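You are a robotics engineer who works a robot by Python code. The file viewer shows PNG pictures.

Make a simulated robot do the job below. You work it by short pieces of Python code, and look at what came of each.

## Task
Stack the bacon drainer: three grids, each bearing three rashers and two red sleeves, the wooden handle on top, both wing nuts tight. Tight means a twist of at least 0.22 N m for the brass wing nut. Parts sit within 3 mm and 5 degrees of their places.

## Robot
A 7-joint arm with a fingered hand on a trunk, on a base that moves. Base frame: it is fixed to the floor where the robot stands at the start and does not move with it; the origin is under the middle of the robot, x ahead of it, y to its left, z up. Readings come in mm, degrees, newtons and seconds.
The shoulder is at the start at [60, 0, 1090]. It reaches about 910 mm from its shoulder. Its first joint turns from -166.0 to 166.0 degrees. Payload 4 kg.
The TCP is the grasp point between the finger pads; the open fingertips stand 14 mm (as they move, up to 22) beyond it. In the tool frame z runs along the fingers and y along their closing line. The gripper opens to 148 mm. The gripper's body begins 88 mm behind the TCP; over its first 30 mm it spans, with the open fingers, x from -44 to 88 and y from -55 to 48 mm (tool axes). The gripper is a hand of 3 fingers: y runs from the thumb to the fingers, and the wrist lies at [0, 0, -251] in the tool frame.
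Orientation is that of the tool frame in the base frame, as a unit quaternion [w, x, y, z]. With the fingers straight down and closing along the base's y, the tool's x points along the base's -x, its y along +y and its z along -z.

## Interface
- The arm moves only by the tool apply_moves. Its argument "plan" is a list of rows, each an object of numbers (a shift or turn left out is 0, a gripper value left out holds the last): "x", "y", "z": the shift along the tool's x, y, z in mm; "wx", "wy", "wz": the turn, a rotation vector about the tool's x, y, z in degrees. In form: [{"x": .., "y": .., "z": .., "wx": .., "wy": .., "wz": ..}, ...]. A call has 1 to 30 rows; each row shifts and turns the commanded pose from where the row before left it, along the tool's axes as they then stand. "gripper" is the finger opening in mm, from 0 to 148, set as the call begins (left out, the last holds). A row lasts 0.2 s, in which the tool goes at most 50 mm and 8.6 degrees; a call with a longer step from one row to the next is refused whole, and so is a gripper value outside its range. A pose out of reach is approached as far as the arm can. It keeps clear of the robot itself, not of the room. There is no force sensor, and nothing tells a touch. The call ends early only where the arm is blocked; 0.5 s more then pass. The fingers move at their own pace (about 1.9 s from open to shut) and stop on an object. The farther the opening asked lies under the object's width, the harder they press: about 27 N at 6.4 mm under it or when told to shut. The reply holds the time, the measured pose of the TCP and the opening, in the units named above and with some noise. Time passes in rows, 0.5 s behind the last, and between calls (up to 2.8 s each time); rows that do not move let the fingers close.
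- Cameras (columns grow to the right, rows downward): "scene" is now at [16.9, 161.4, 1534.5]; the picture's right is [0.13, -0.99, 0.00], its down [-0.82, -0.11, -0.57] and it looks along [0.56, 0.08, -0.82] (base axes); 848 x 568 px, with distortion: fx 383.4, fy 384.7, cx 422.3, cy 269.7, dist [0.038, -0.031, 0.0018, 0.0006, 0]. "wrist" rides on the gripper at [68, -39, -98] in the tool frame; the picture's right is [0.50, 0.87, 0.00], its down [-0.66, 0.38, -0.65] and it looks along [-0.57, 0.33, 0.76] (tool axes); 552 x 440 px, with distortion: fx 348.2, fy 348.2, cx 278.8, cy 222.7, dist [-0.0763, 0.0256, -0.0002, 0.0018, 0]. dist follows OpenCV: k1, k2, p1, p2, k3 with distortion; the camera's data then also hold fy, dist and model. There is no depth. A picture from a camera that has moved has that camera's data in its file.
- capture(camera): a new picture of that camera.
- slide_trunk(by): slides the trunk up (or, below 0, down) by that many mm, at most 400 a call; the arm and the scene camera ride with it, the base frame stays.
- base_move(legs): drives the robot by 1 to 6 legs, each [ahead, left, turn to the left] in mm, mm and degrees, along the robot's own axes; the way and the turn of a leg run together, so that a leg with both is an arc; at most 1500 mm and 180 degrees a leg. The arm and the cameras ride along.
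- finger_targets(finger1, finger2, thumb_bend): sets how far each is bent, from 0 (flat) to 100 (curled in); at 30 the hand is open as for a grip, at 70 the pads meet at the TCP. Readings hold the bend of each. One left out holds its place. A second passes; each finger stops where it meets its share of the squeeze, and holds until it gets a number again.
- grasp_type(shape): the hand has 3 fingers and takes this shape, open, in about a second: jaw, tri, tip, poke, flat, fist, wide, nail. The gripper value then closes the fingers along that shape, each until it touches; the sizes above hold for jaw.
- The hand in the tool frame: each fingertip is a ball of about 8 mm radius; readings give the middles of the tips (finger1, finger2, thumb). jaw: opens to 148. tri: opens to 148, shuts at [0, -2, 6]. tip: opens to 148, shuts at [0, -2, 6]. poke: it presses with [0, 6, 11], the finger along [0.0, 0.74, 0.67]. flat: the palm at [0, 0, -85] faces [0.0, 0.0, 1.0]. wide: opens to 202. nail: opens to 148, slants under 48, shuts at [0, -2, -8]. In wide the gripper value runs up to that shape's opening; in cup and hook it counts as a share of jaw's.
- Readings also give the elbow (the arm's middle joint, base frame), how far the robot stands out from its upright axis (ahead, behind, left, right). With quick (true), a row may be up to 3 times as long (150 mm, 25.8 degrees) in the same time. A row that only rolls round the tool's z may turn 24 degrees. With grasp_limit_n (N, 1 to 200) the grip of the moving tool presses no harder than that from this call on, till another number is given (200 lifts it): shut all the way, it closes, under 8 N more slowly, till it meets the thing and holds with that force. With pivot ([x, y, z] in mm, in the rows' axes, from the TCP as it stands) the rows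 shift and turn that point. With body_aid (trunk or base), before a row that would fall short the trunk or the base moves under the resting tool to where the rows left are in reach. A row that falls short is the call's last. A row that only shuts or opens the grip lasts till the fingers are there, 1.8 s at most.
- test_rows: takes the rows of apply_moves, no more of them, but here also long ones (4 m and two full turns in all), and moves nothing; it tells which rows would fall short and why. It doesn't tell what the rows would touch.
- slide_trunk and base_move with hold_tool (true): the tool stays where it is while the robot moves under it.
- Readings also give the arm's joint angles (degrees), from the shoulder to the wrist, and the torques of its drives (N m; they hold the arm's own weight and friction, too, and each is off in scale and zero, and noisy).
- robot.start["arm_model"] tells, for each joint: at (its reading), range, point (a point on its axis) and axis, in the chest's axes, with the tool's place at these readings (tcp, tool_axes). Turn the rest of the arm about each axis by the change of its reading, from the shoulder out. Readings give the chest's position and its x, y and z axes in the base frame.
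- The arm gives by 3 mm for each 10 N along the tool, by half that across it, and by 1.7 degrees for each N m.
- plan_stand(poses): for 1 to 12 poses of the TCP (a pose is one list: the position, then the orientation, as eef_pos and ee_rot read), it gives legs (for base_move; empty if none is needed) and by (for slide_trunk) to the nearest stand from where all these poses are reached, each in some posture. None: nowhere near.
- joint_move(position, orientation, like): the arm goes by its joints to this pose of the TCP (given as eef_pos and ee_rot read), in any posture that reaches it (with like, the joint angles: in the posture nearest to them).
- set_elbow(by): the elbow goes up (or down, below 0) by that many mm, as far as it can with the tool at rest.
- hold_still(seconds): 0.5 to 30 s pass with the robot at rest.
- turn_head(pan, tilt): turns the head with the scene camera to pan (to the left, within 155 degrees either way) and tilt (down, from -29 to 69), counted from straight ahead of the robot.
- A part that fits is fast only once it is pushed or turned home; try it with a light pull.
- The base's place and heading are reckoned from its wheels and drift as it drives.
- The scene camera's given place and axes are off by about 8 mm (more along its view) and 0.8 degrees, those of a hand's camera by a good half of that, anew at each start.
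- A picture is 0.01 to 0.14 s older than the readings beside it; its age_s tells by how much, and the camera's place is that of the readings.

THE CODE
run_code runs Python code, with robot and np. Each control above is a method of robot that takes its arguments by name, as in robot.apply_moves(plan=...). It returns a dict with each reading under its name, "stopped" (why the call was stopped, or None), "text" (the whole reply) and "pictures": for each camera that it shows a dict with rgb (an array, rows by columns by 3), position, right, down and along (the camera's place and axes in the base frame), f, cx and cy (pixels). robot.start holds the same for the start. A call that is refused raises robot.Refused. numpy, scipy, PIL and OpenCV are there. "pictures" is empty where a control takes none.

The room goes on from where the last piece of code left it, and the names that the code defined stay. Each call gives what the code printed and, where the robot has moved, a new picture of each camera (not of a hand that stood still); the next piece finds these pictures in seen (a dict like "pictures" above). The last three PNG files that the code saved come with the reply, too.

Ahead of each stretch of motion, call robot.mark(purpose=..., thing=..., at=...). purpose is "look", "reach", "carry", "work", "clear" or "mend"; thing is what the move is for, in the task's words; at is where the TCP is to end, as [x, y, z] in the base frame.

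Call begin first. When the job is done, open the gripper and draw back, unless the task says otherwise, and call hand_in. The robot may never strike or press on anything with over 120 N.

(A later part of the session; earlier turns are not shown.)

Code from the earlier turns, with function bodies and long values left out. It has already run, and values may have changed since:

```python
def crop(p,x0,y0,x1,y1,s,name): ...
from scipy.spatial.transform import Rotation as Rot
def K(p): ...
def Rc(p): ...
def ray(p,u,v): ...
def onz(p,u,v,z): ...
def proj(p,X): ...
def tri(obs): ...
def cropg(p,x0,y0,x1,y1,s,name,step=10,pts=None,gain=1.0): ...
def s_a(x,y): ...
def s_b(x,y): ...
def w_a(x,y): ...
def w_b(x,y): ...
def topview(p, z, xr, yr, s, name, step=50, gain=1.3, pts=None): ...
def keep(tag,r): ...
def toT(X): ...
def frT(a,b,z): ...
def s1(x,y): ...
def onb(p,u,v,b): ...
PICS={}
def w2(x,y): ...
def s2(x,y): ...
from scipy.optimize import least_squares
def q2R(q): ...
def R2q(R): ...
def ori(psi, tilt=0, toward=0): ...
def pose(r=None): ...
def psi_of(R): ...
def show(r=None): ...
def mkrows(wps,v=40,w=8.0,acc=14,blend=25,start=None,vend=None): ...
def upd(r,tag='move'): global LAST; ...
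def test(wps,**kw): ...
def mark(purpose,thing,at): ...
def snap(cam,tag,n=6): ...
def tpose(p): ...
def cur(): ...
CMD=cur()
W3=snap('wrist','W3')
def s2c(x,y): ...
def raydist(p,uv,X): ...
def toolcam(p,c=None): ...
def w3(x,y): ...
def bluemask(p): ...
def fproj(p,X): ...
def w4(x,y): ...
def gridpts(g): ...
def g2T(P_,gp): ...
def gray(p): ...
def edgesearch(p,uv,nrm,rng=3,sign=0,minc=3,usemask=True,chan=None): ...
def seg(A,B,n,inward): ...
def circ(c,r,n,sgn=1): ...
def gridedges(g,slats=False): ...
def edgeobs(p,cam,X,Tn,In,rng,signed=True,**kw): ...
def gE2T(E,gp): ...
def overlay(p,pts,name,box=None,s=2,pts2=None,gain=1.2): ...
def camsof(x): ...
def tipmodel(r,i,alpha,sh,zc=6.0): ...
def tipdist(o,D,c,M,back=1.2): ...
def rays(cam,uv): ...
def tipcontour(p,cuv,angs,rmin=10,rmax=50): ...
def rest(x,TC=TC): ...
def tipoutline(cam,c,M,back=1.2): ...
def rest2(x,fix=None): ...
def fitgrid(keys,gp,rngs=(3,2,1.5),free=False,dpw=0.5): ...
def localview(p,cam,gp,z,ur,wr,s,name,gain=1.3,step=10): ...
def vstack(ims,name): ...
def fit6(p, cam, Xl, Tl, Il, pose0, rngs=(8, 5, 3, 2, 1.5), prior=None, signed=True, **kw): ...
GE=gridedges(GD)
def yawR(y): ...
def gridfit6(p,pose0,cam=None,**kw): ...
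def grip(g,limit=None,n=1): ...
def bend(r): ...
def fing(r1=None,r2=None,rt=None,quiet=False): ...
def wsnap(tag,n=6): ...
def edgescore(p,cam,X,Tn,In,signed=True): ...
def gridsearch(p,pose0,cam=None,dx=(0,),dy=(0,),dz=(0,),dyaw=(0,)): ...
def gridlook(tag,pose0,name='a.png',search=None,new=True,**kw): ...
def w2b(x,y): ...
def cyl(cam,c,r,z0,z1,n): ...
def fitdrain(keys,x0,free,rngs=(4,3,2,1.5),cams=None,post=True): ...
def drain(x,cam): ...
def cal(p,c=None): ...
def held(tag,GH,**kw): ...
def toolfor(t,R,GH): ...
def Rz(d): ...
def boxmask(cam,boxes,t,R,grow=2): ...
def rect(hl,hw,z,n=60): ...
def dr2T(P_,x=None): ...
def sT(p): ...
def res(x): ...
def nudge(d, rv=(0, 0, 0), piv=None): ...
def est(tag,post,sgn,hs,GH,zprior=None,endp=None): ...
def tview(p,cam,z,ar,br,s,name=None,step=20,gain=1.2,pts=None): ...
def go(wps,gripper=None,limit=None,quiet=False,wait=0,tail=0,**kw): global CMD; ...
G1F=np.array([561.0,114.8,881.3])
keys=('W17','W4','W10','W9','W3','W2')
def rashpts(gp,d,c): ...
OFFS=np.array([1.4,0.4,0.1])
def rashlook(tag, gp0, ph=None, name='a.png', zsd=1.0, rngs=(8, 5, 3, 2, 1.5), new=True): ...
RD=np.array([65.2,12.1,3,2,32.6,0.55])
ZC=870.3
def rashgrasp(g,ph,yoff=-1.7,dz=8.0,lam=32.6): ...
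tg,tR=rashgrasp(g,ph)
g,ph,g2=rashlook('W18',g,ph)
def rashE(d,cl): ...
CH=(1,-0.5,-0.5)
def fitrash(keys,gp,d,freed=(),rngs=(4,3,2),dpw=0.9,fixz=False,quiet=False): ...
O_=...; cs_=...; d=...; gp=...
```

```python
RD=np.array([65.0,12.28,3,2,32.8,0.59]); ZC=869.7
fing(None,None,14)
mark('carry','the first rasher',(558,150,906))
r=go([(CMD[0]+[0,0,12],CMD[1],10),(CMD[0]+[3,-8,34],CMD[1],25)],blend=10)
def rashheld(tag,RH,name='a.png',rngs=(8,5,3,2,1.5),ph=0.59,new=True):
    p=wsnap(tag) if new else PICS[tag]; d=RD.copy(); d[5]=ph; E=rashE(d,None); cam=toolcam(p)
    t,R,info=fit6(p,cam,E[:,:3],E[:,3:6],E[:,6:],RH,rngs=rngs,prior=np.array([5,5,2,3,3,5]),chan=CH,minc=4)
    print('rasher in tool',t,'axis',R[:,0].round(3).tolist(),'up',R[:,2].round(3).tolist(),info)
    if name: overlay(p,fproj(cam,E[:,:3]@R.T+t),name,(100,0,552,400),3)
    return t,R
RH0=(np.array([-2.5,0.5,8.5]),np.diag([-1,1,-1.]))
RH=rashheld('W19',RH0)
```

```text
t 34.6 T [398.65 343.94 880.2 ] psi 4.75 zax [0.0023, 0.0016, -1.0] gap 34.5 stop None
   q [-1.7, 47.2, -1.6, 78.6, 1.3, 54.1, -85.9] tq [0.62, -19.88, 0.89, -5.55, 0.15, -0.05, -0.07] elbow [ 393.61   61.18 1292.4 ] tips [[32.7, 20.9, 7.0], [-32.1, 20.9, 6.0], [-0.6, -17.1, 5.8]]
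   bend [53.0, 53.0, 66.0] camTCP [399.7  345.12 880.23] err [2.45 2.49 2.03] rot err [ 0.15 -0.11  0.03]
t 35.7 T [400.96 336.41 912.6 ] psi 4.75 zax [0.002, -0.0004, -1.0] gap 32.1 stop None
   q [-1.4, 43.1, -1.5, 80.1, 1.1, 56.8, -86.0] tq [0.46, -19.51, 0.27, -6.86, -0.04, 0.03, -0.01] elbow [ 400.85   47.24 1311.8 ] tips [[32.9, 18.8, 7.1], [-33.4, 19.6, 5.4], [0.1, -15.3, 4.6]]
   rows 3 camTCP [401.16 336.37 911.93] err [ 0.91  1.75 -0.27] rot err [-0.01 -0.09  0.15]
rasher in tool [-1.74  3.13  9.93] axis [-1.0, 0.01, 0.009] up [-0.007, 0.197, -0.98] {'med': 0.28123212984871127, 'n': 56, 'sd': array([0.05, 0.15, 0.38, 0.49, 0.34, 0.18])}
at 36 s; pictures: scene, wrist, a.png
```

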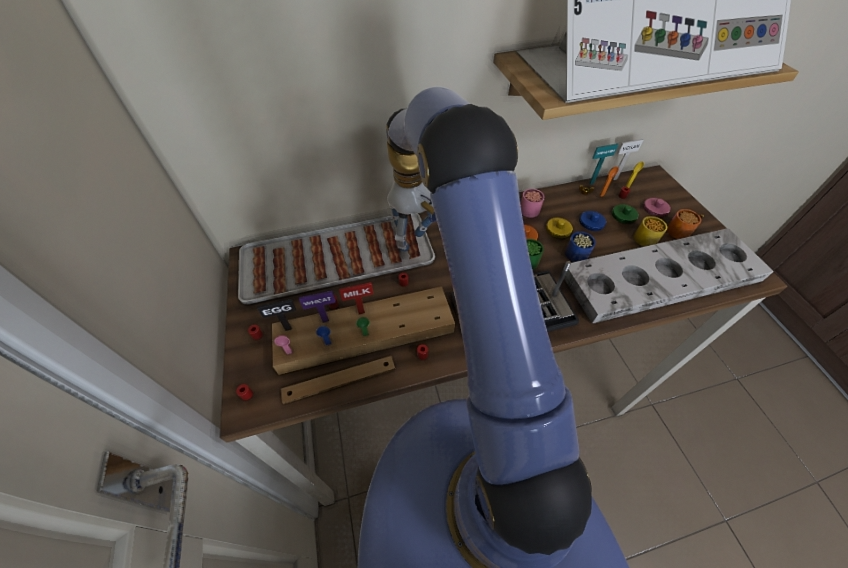

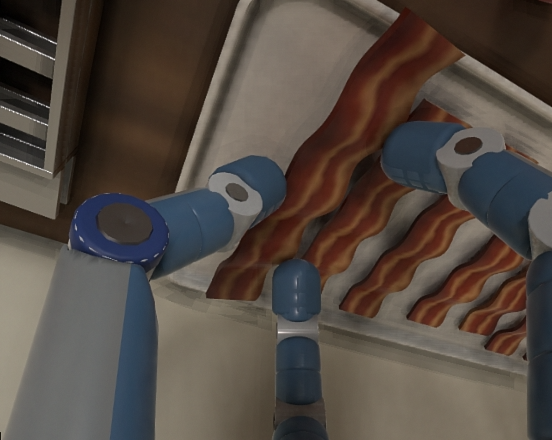

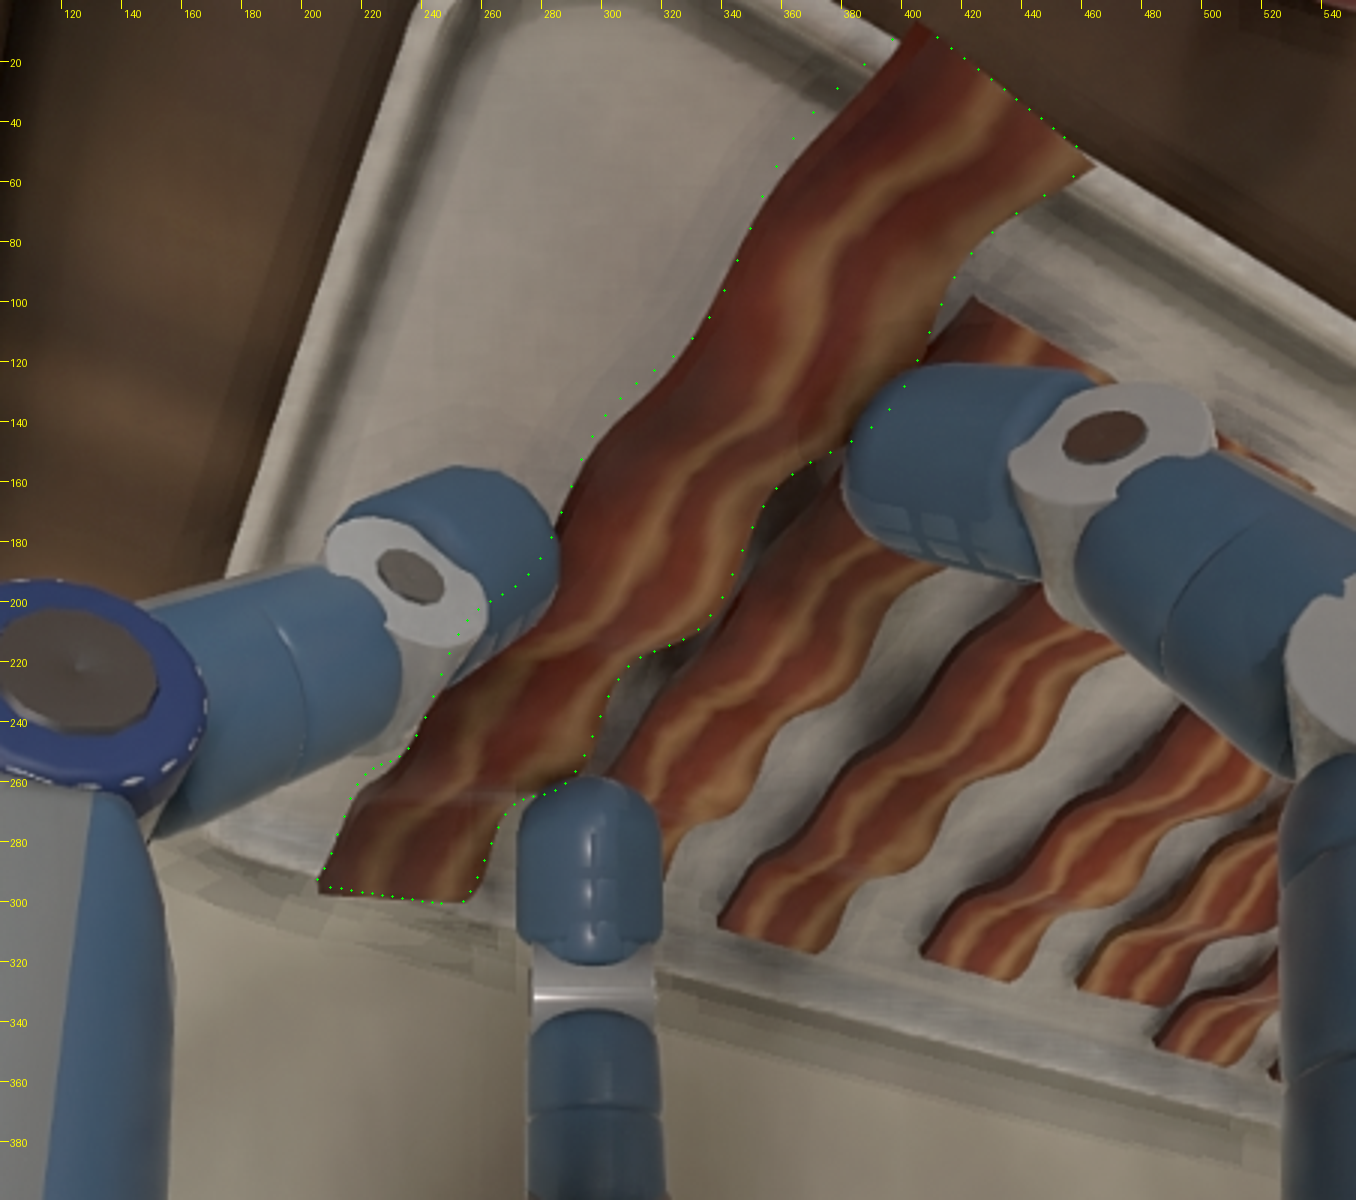

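```python
def rashheld(tag,RH,name='a.png',rngs=(8,5,3,2,1.5),ph=0.59,new=True,rolls=(0,)):
    p=wsnap(tag) if new else PICS[tag]; d=RD.copy(); d[5]=ph; E=rashE(d,None); cam=toolcam(p); best=None
    for ro in rolls:
        R0_=RH[1]@Rot.from_euler('x',ro,degrees=True).as_matrix()
        t,R,info=fit6(p,cam,E[:,:3],E[:,3:6],E[:,6:],(RH[0],R0_),rngs=rngs,prior=np.array([5,5,4,30,5,5]),chan=CH,minc=4)
        q,n,ok=edgeobs(p,cam,E[:,:3]@R.T+t,E[:,3:6]@R.T,E[:,6:]@R.T,2,True,chan=CH,minc=4); s=(np.abs(((fproj(cam,E[:,:3]@R.T+t)-q)*n).sum(1))[ok]<0.6).sum()
        if best is None or s>best[0]: best=(s,t,R,info)
    s,t,R,info=best
    print('rasher in tool',t,'axis',R[:,0].round(3).tolist(),'roll %.1f'%np.degrees(np.arcsin(R[1,2])),'inl',s,info)
    if name: overlay(p,fproj(cam,E[:,:3]@R.T+t),name,(100,0,552,400),3)
    return t,R
RH=rashheld('W19',RH,new=False,rolls=(-12,-6,0,6,12))
```

```text
rasher in tool [-1.72  4.64 10.13] axis [-1.0, 0.007, 0.004] roll 17.0 inl 59 {'med': 0.13941498550329537, 'n': 63, 'sd': array([0.04, 0.14, 0.3 , 0.41, 0.29, 0.15])}
at 36 s; pictures: a.png
```

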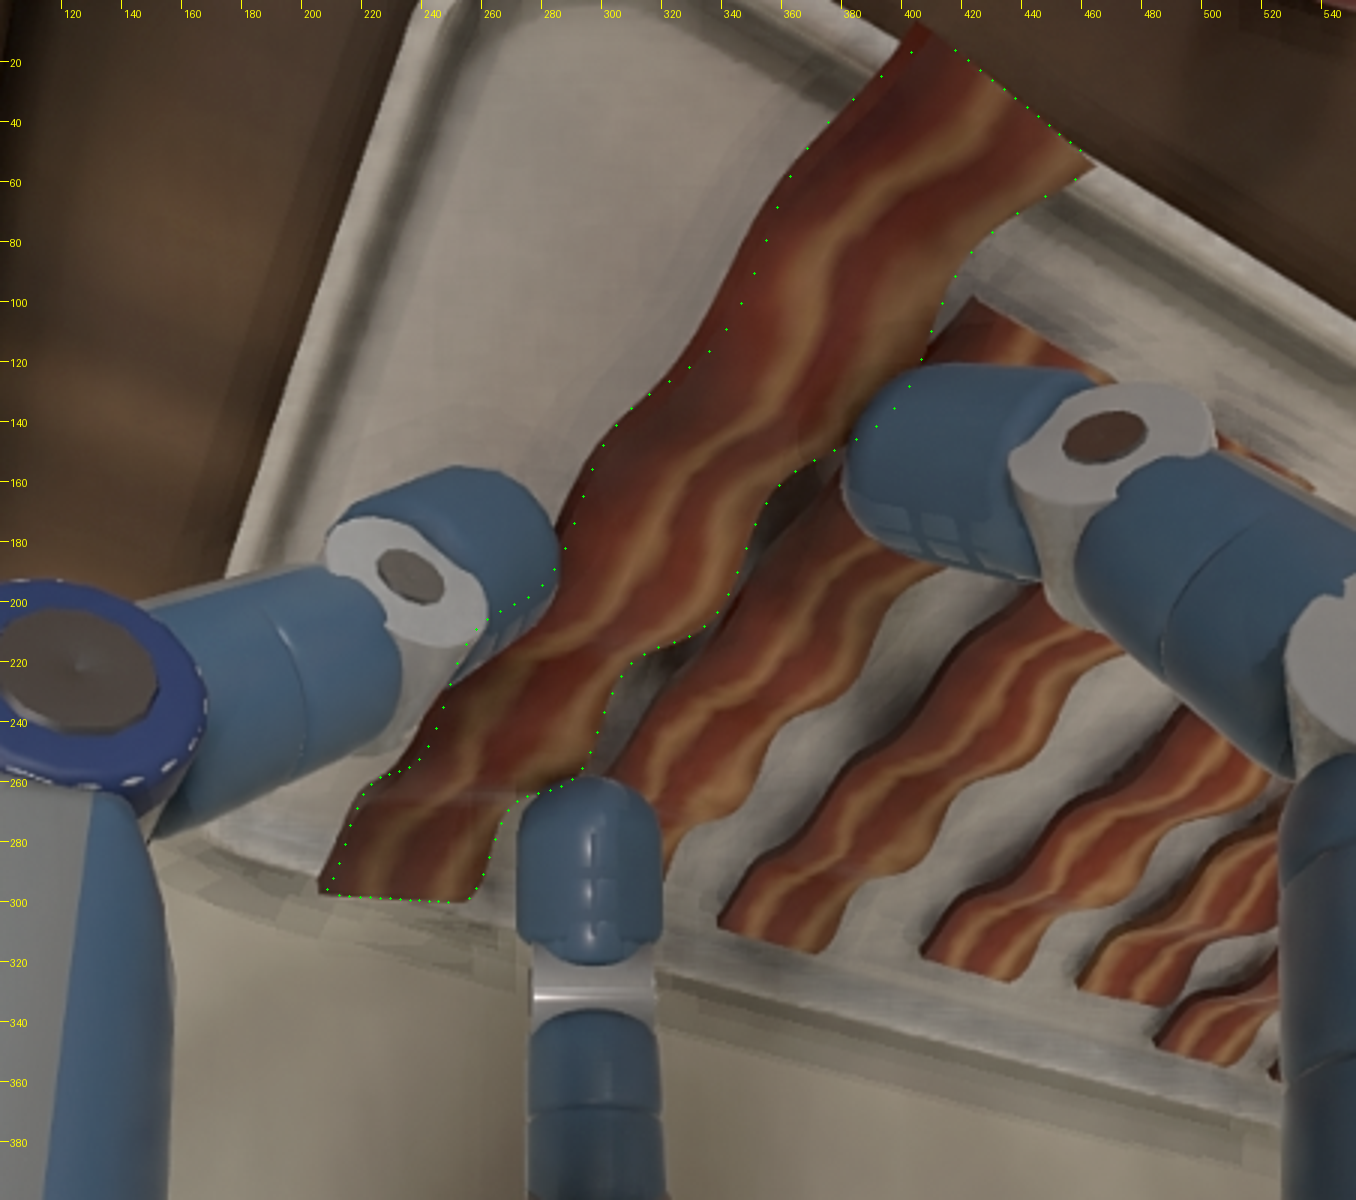

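```python
RH2=rashheld('W20',RH,rngs=(3,2,1.5),name=None)
print(np.abs(PICS['W20']['rgb'].astype(int)-PICS['W19']['rgb']).mean())
S20=snap('scene','S20',10)
cropg(PICS['W20'],200,110,440,330,6,'a.png',20,gain=1.5); cropg(S20,375,185,450,265,14,'b.png',10,gain=1.4)
```

```text
rasher in tool [-1.72  4.64 10.13] axis [-1.0, 0.007, 0.004] roll 17.0 inl 59 {'med': 0.14602267617765255, 'n': 63, 'sd': array([0.04, 0.14, 0.29, 0.43, 0.28, 0.15])}
1.1100776789635485
at 36 s; pictures: a.png, b.png
```

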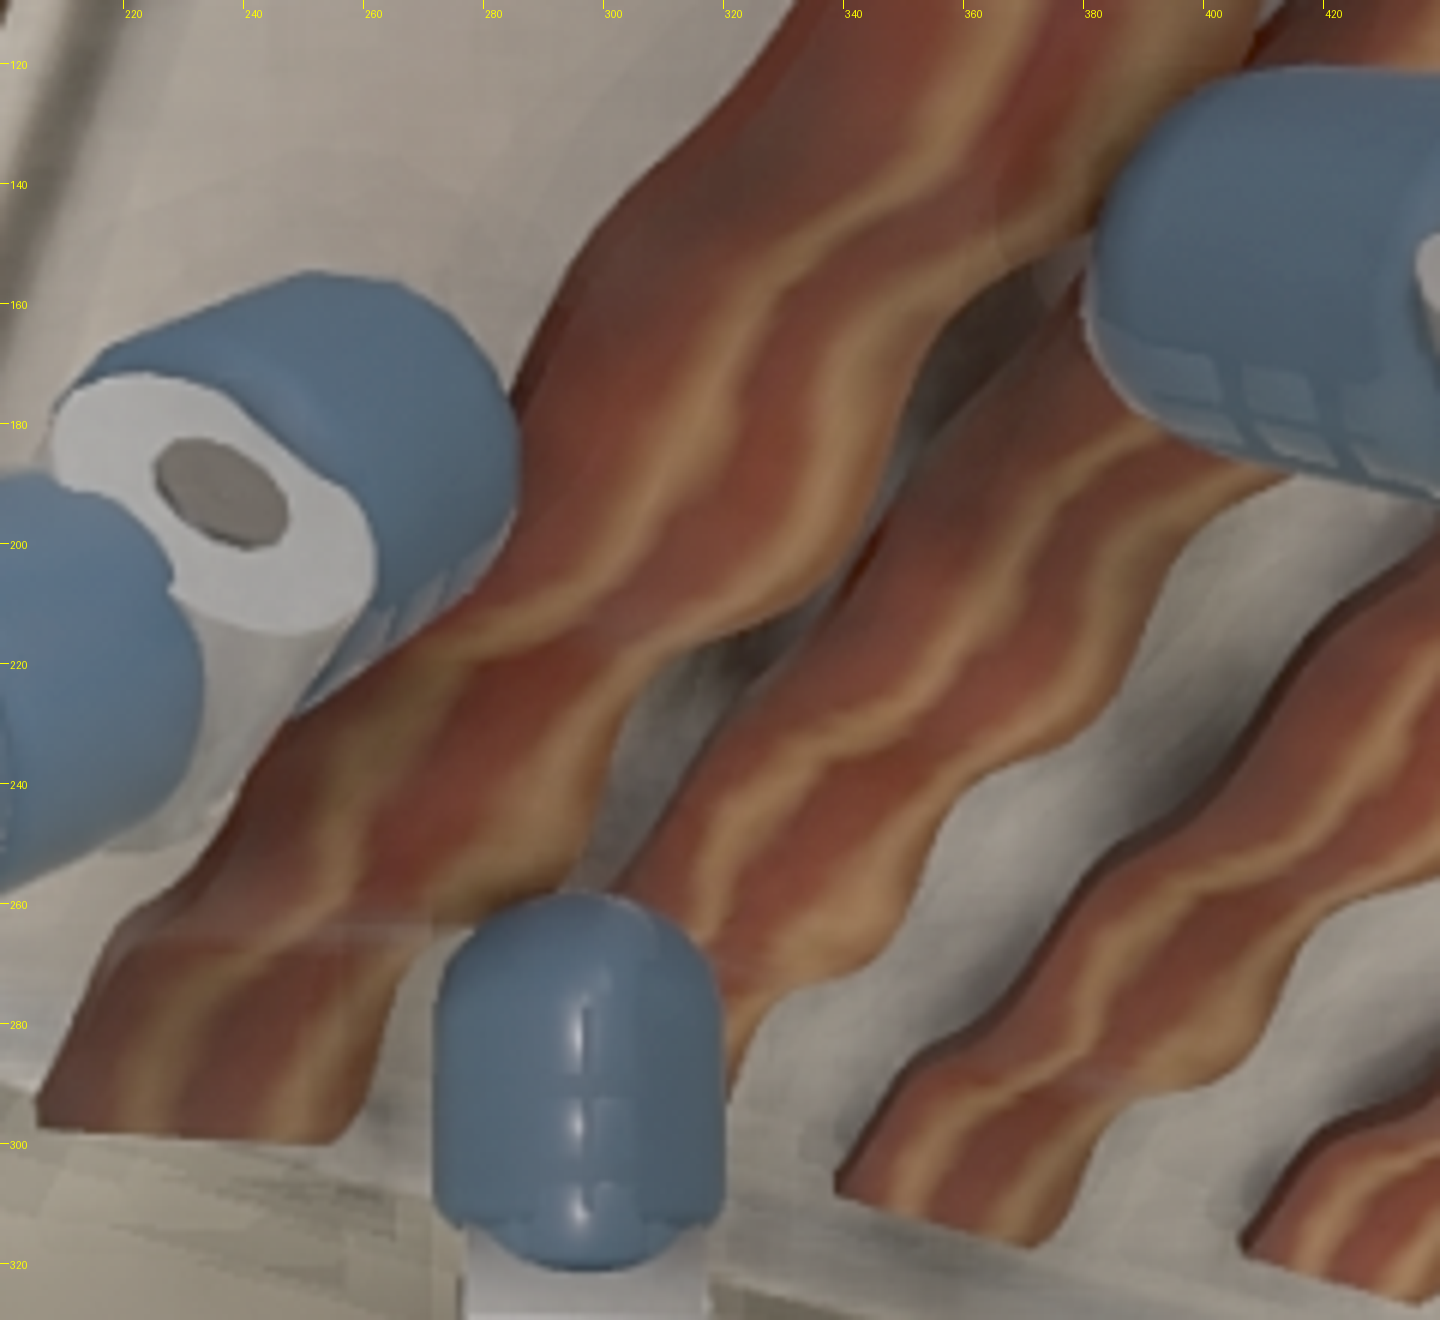

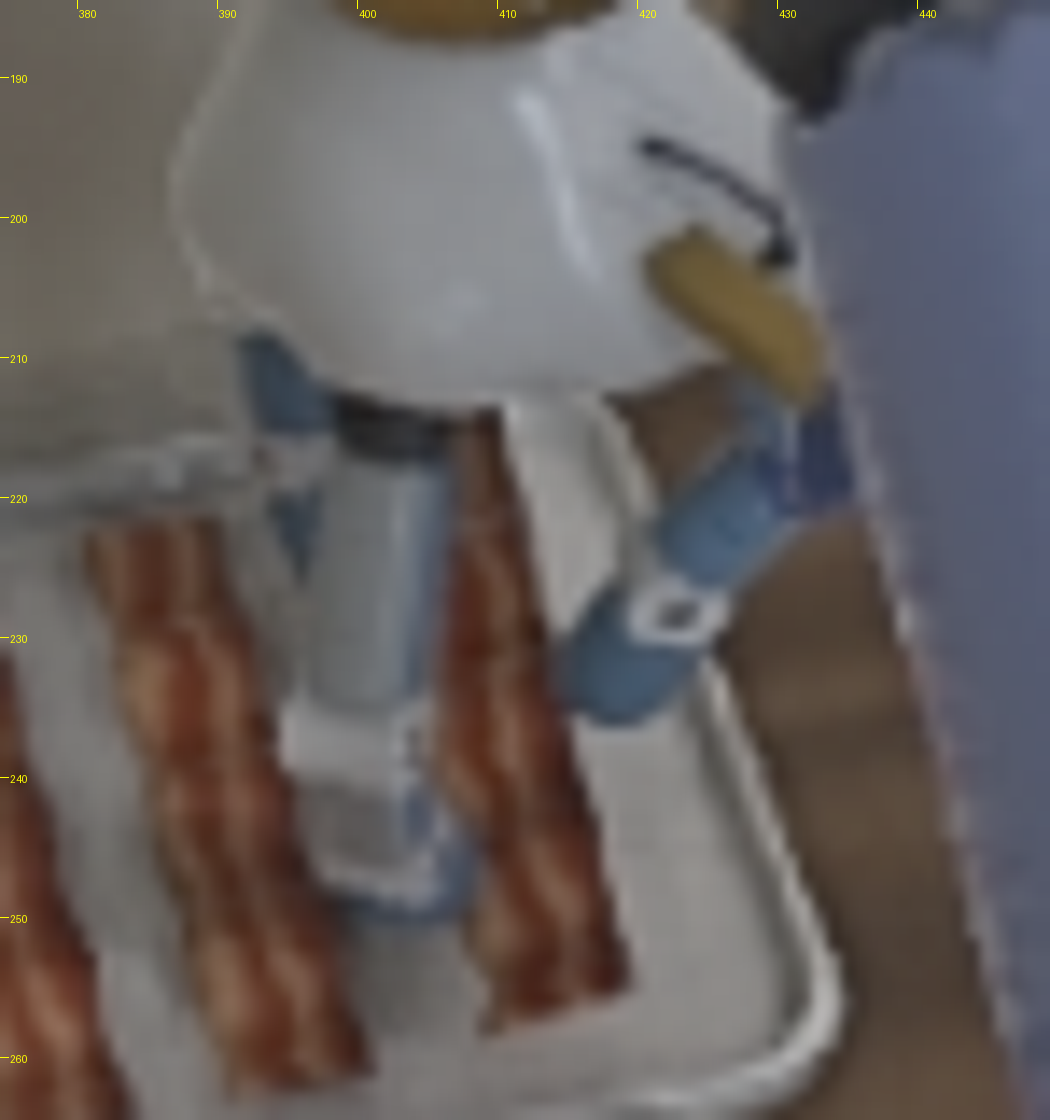

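```python
def rashcentre(RH):
    # middle of the rasher's footprint, tool coords
    C=np.array([[0,y,z] for y in(-12,12) for z in(0,-8)])@RH[1].T+RH[0]
    return np.array([RH[0][0],(C[:,1].min()+C[:,1].max())/2,0])
def lanepose(GF,lane,RH,yaw=0.3,h=16.0):
    ax=RH[1][:,0]; rel=np.degrees(np.arctan2(-ax[1],-ax[0]))   # rasher's turn in the hand, clockwise from above
    Rt=ori(90-yaw-rel); c=np.array(GF)+Rz(yaw)@np.array([0,34.*lane,8+h])
    return c-Rt@rashcentre(RH)-OFFS,Rt
tg,tR=lanepose(G1F,1,RH); print(tg,psi_of(tR))
r=go([((425,305,948),ori(15),25),((548,215,946),ori(80),28),(tg+[0,0,28],tR,22),(tg+[0,0,14],tR,12)],blend=25,w=7)
RH=rashheld('W21',RH,rngs=(5,3,2,1.5),name=None,rolls=(-5,0,5))
def gridnow(tag,GF,RH=None,name='a.png',yaw=0.3):
    p=PICS[tag]; p['tp_meas']=p.get('tp_meas',p['tp']); p['tp']=(CMD[0]+OFFS,p['tp'][1]); cam=cal(p); gray(p)
    if RH is not None:
        tp,Rt=p['tp']; p['fm']=p['fm']|boxmask(cam,[(-66,66,-13,13,-9,1)],tp+Rt@RH[0],Rt@RH[1],3)
    t,R=gridsearch(p,(np.array(GF,float),Rz(yaw)),dx=(-3,-1.5,0,1.5,3),dy=np.arange(-3,3.1,1),dz=(-1.5,0,1.5))
    t,R,info=gridfit6(p,(t,R),rngs=(4,3,2,1.5),prior=np.array([3,3,2,.3,.3,1])); yw=np.degrees(np.arctan2(R[1,0],R[0,0]))
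    print('grid (command frame)',t,'yaw %.2f'%yw,info)
    if RH is not None:
        tp,Rt=p['tp']; print('  rasher in grid',R.T@(tp+Rt@rashcentre(RH)-t),'yaw %.2f'%np.degrees(np.arctan2(*(R.T@Rt@RH[1][:,0])[1::-1])))
    if name: overlay(p,fproj(cam,GE[:,:3]@R.T+t),name,(0,0,552,440),2)
    return t,yw
t,yw=gridnow('W21',G1F,RH)
```

```text
[557.69 144.93 905.2 ] 90.10710755319013
t 39.7 T [559.1 144.9 920.8] psi 90.15 zax [-0.0004, -0.0028, -1.0] gap 32.2 stop None
   q [4.0, 21.7, -22.5, 118.9, 12.0, 41.7, -34.3] tq [0.47, -12.96, -0.85, -5.68, -0.01, 0.02, -0.04] elbow [ 429.31  -55.59 1387.4 ] tips [[33.0, 18.3, 5.9], [-33.4, 19.6, 5.4], [-0.3, -16.7, 5.6]]
   rows 18 camTCP [559.07 145.19 919.54] err [1.38 0.26 0.34] rot err [-0.2  -0.15 -0.16]
rasher in tool [-1.86  3.74 10.27] axis [-1.0, 0.007, 0.004] roll 15.4 inl 56 {'med': 0.21207765758640146, 'n': 68, 'sd': array([0.03, 0.19, 0.33, 0.37, 0.29, 0.14])}
grid (command frame) [563.18 116.14 881.71] yaw 0.15 {'med': 0.10892838979110214, 'n': 93, 'sd': array([0.07, 0.02, 0.09, 0.14, 0.08, 0.04])}
  rasher in grid [-2.   31.92 37.55] yaw -0.03
at 40 s; pictures: scene, wrist, a.png
```

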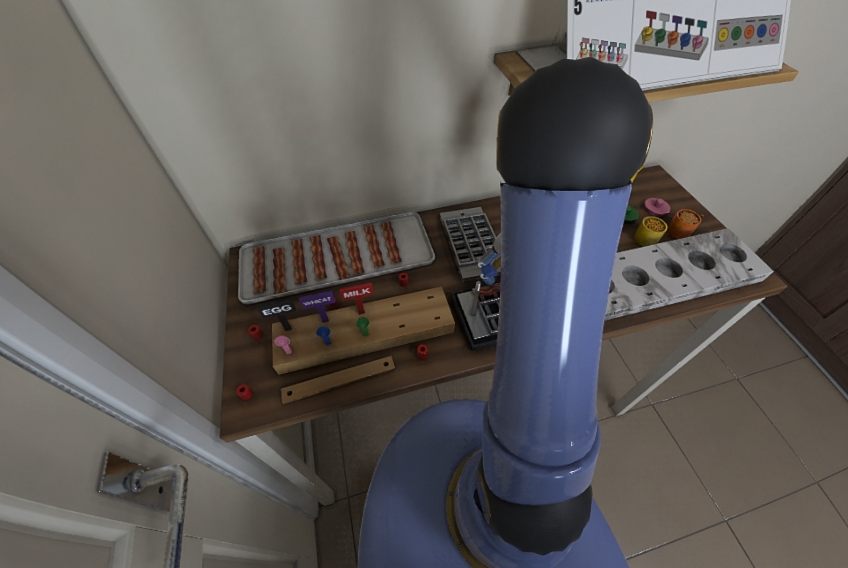

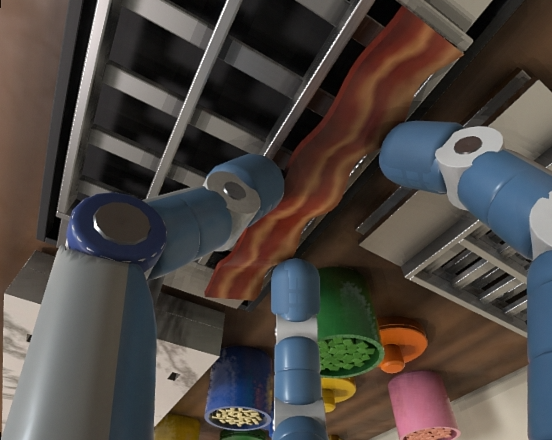

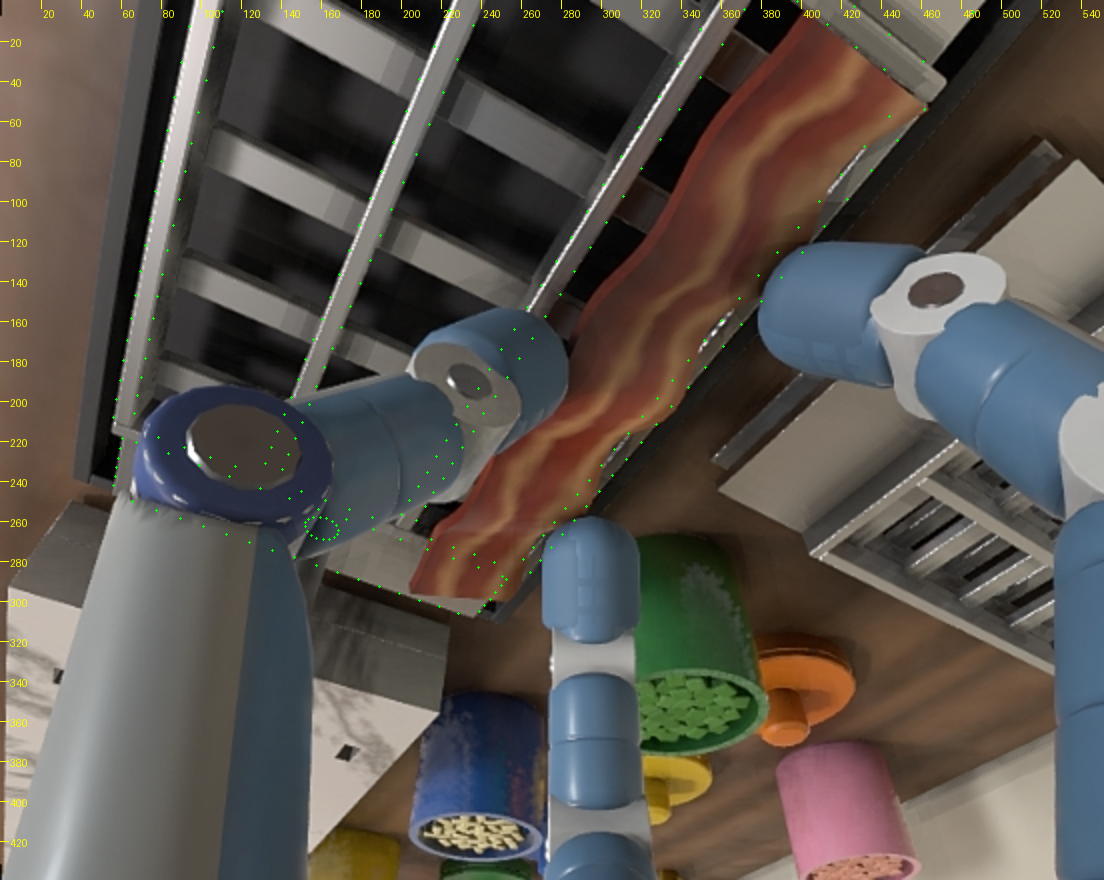

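```python
r=go([(*nudge((1.8,1.8,-6)),10),(*nudge((1.8,1.8,-13.3)),6)],blend=8)
RH=rashheld('W22',RH,rngs=(4,3,2,1.5),name=None,rolls=(-4,0,4))
t,yw=gridnow('W22',t,RH)
```

```text
t 40.8 T [559.72 146.7  906.7 ] psi 90.15 zax [-0.0004, -0.0028, -1.0] gap 32.2 stop None
   q [3.6, 24.0, -23.4, 118.8, 14.3, 40.0, -36.3] tq [0.37, -13.46, -1.11, -5.45, -0.09, 0.05, 0.02] elbow [ 429.01  -41.77 1385.2 ] tips [[33.0, 18.3, 5.9], [-33.4, 19.6, 5.4], [-0.3, -16.7, 5.6]]
   rows 3 camTCP [560.98 147.52 905.18] err [ 1.49  0.79 -0.72] rot err [-0.13 -0.14 -0.1 ]
rasher in tool [-1.83  3.71 10.16] axis [-1.0, 0.008, 0.006] roll 15.4 inl 60 {'med': 0.16562753156546628, 'n': 69, 'sd': array([0.03, 0.15, 0.28, 0.35, 0.26, 0.13])}
grid (command frame) [563.35 115.49 881.84] yaw 0.17 {'med': 0.13122634891571047, 'n': 118, 'sd': array([0.06, 0.02, 0.06, 0.09, 0.06, 0.03])}
  rasher in grid [-0.44 33.92 24.67] yaw 0.06
at 41 s; pictures: scene, wrist, a.png
```

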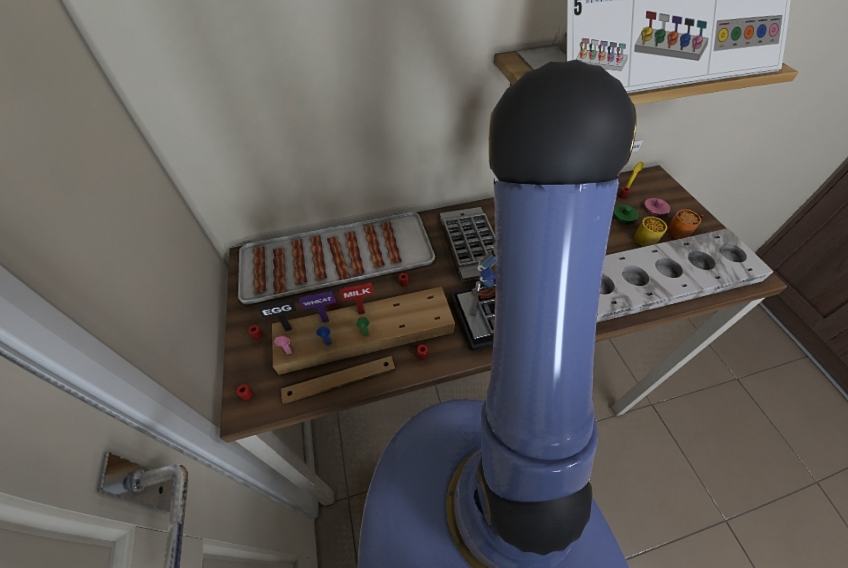

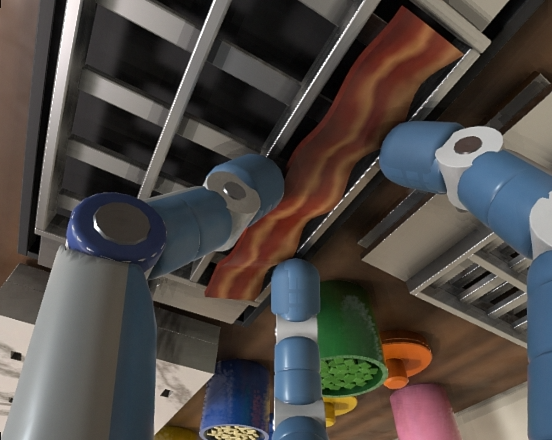

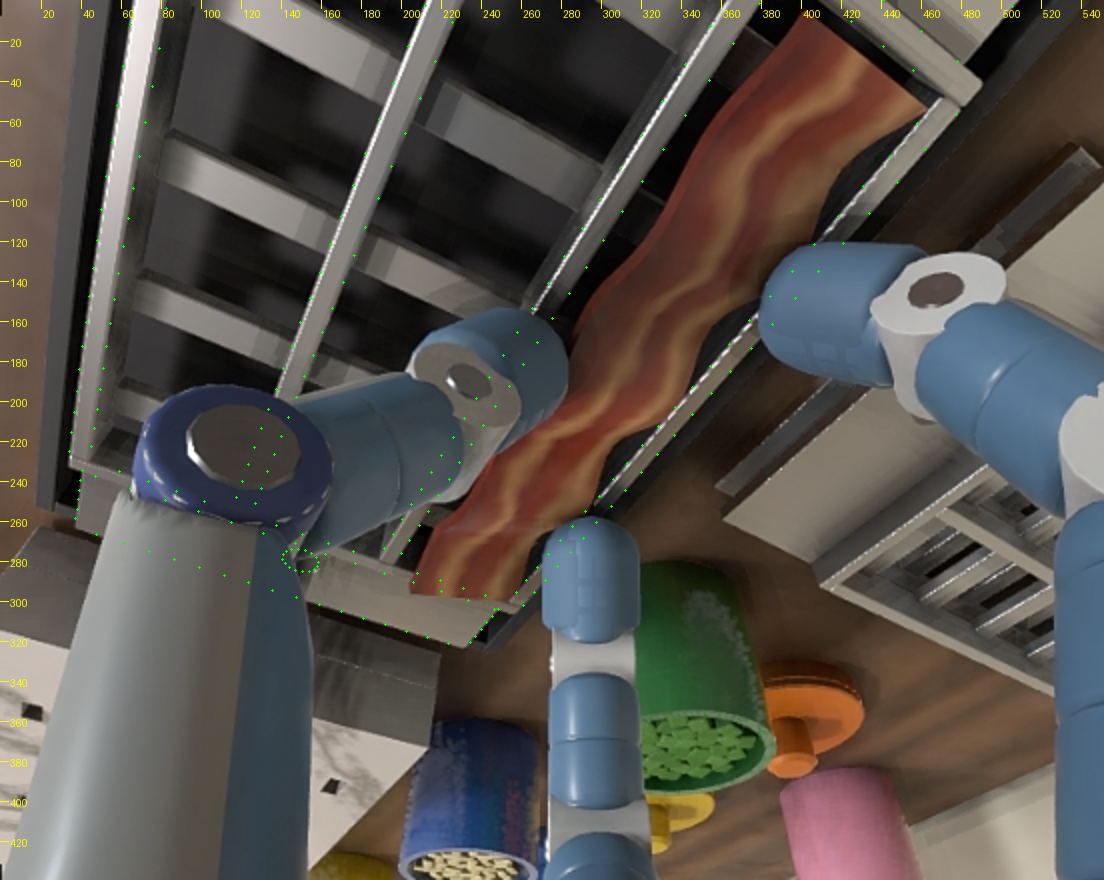

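```python
mark('clear','the first rasher',(556,155,940))
r=go([(CMD[0]+[0,0,15],CMD[1],15),(CMD[0]+[-2,8,36],CMD[1],30)],gripper=66,wait=2,blend=10)
def lanecheck(tag,GF,lanes,name='a.png',new=True):
    if new: wsnap(tag)
    t,yw=gridnow(tag,GF,None,None); p=PICS[tag]; cam=cal(p); pts=[]
    for ln in lanes:
        g0=[*(t+Rz(yw)@[0,34*ln,8]),90-yw]; best=None
        for du in(-2,2):
          for dv in(-2,2):
            g,d,c,O_=fitrash((tag,),np.array(g0)+[du,dv,0,0],RD,(),rngs=(5,3,2),fixz=True,quiet=True)
            q,n,ok=O_[0]; s=(np.abs(((rashpts(g,d,c[0])-q)*n).sum(1))[ok]<0.7).sum()
            if best is None or s>best[0]: best=(s,g)
        s,g=best; g2,d,c,O_=fitrash((tag,),g,RD,(),rngs=(3,2,1.5),quiet=True)
        print('lane',ln,'offset',Rz(yw).T@(g[:3]-t)-[0,34*ln,8],'yaw %.2f'%(90-g[3]-yw),'inl',s,'| free z',Rz(yw).T@(g2[:3]-t)-[0,34*ln,8]); pts.append(rashpts(g,RD,cam))
    if name: overlay(p,np.vstack(pts),name,(0,0,552,440),3)
    return t,yw
t,yw=lanecheck('W23',t,[1])
```

```text
t 44.2 T [557.82 155.67 944.3 ] psi 90.15 zax [-0.0004, -0.0028, -1.0] gap 66.7 stop None
   q [1.7, 20.5, -24.6, 115.7, 11.4, 46.2, -33.1] tq [0.71, -12.14, -0.86, -5.66, 0.06, -0.01, -0.05] elbow [ 424.58  -64.11 1393.4 ] tips [[35.3, 20.8, 5.3], [-35.1, 20.2, 4.5], [-0.1, -42.1, 6.0]]
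   rows 5 camTCP [558.48 155.65 943.78] err [0.99 0.92 1.88] rot err [-0.08 -0.2   0.02]
grid (command frame) [563.34 114.13 880.32] yaw 0.47 {'med': 0.08878110665258601, 'n': 160, 'sd': array([0.18, 0.02, 0.08, 0.12, 0.11, 0.04])}
lane 1 offset [ 0.17 -0.65  0.  ] yaw -0.26 inl 51 | free z [-0.56 -0.93  0.93]
at 44 s; pictures: scene, wrist, a.png
```

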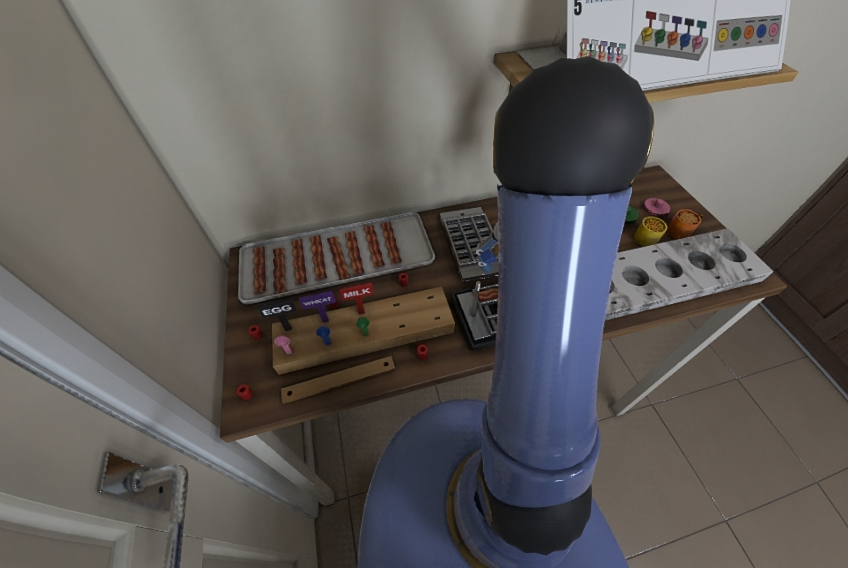

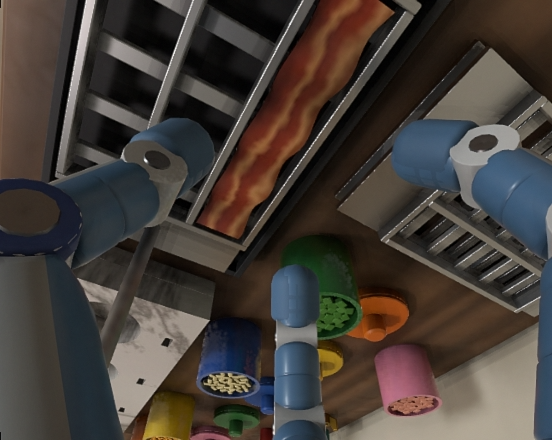

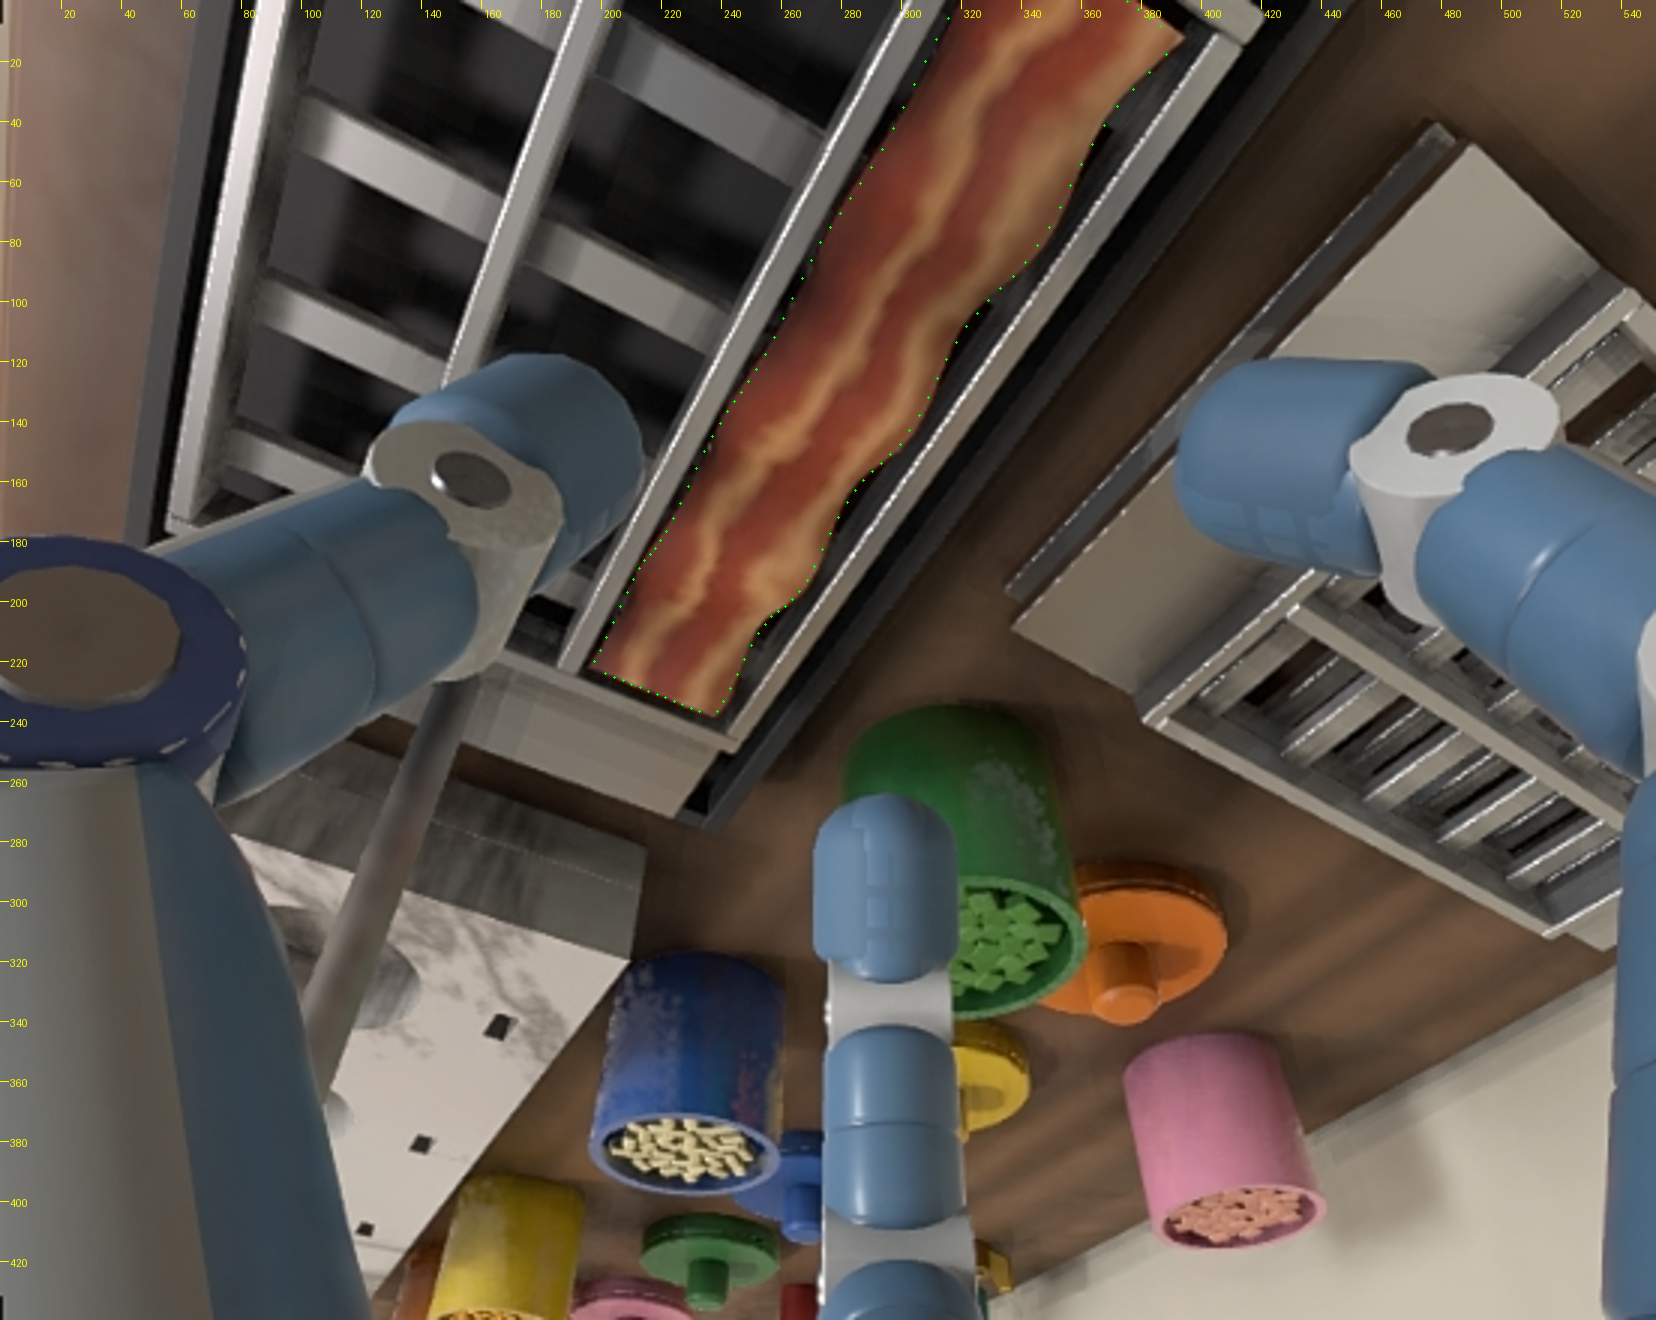

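```python
G1C=t.copy()
init={8:(357,360,0),7:(313,360,0),6:(266,351,0),5:(227,345,-3.5),4:(186,359,0),3:(142,359,0),2:(99,342,0.5),1:(56,359,0)}
RS={}
for k,(a,b,y) in init.items():
    ks=('W17','W3','W10') if k>=5 else ('W3','W2')
    g,d,c,O_=fitrash(ks,[a,b,ZC,y],RD,(5,),rngs=(4,3,2,1.5),fixz=True,quiet=True,dpw=0.3); RS[k]=(g,d[5]); print(k,g,'ph %.2f'%d[5],[int(o[2].sum()) for o in O_])
overlay(W3,np.vstack([rashpts(RS[k][0],np.r_[RD[:5],RS[k][1]],cal(W3)) for k in RS]),'a.png',(290,240,552,390),6)
```

```text
8 [357.52 359.49 869.7   -0.77] ph 0.49 [59, 79, 56]
7 [314.61 358.89 869.7   -0.62] ph 0.56 [68, 101, 42]
6 [267.23 348.36 869.7   -0.65] ph 0.46 [42, 100, 19]
5 [231.12 343.13 869.7   -5.54] ph 0.60 [28, 102, 0]
4 [185.57 356.34 869.7   -0.65] ph 0.70 [99, 99]
3 [142.35 355.44 869.7   -0.49] ph 0.58 [99, 99]
2 [ 99.47 339.93 869.7    0.86] ph 0.56 [116, 98]
1 [ 55.79 354.55 869.7   -1.02] ph 0.42 [104, 94]
at 44 s; pictures: a.png
```

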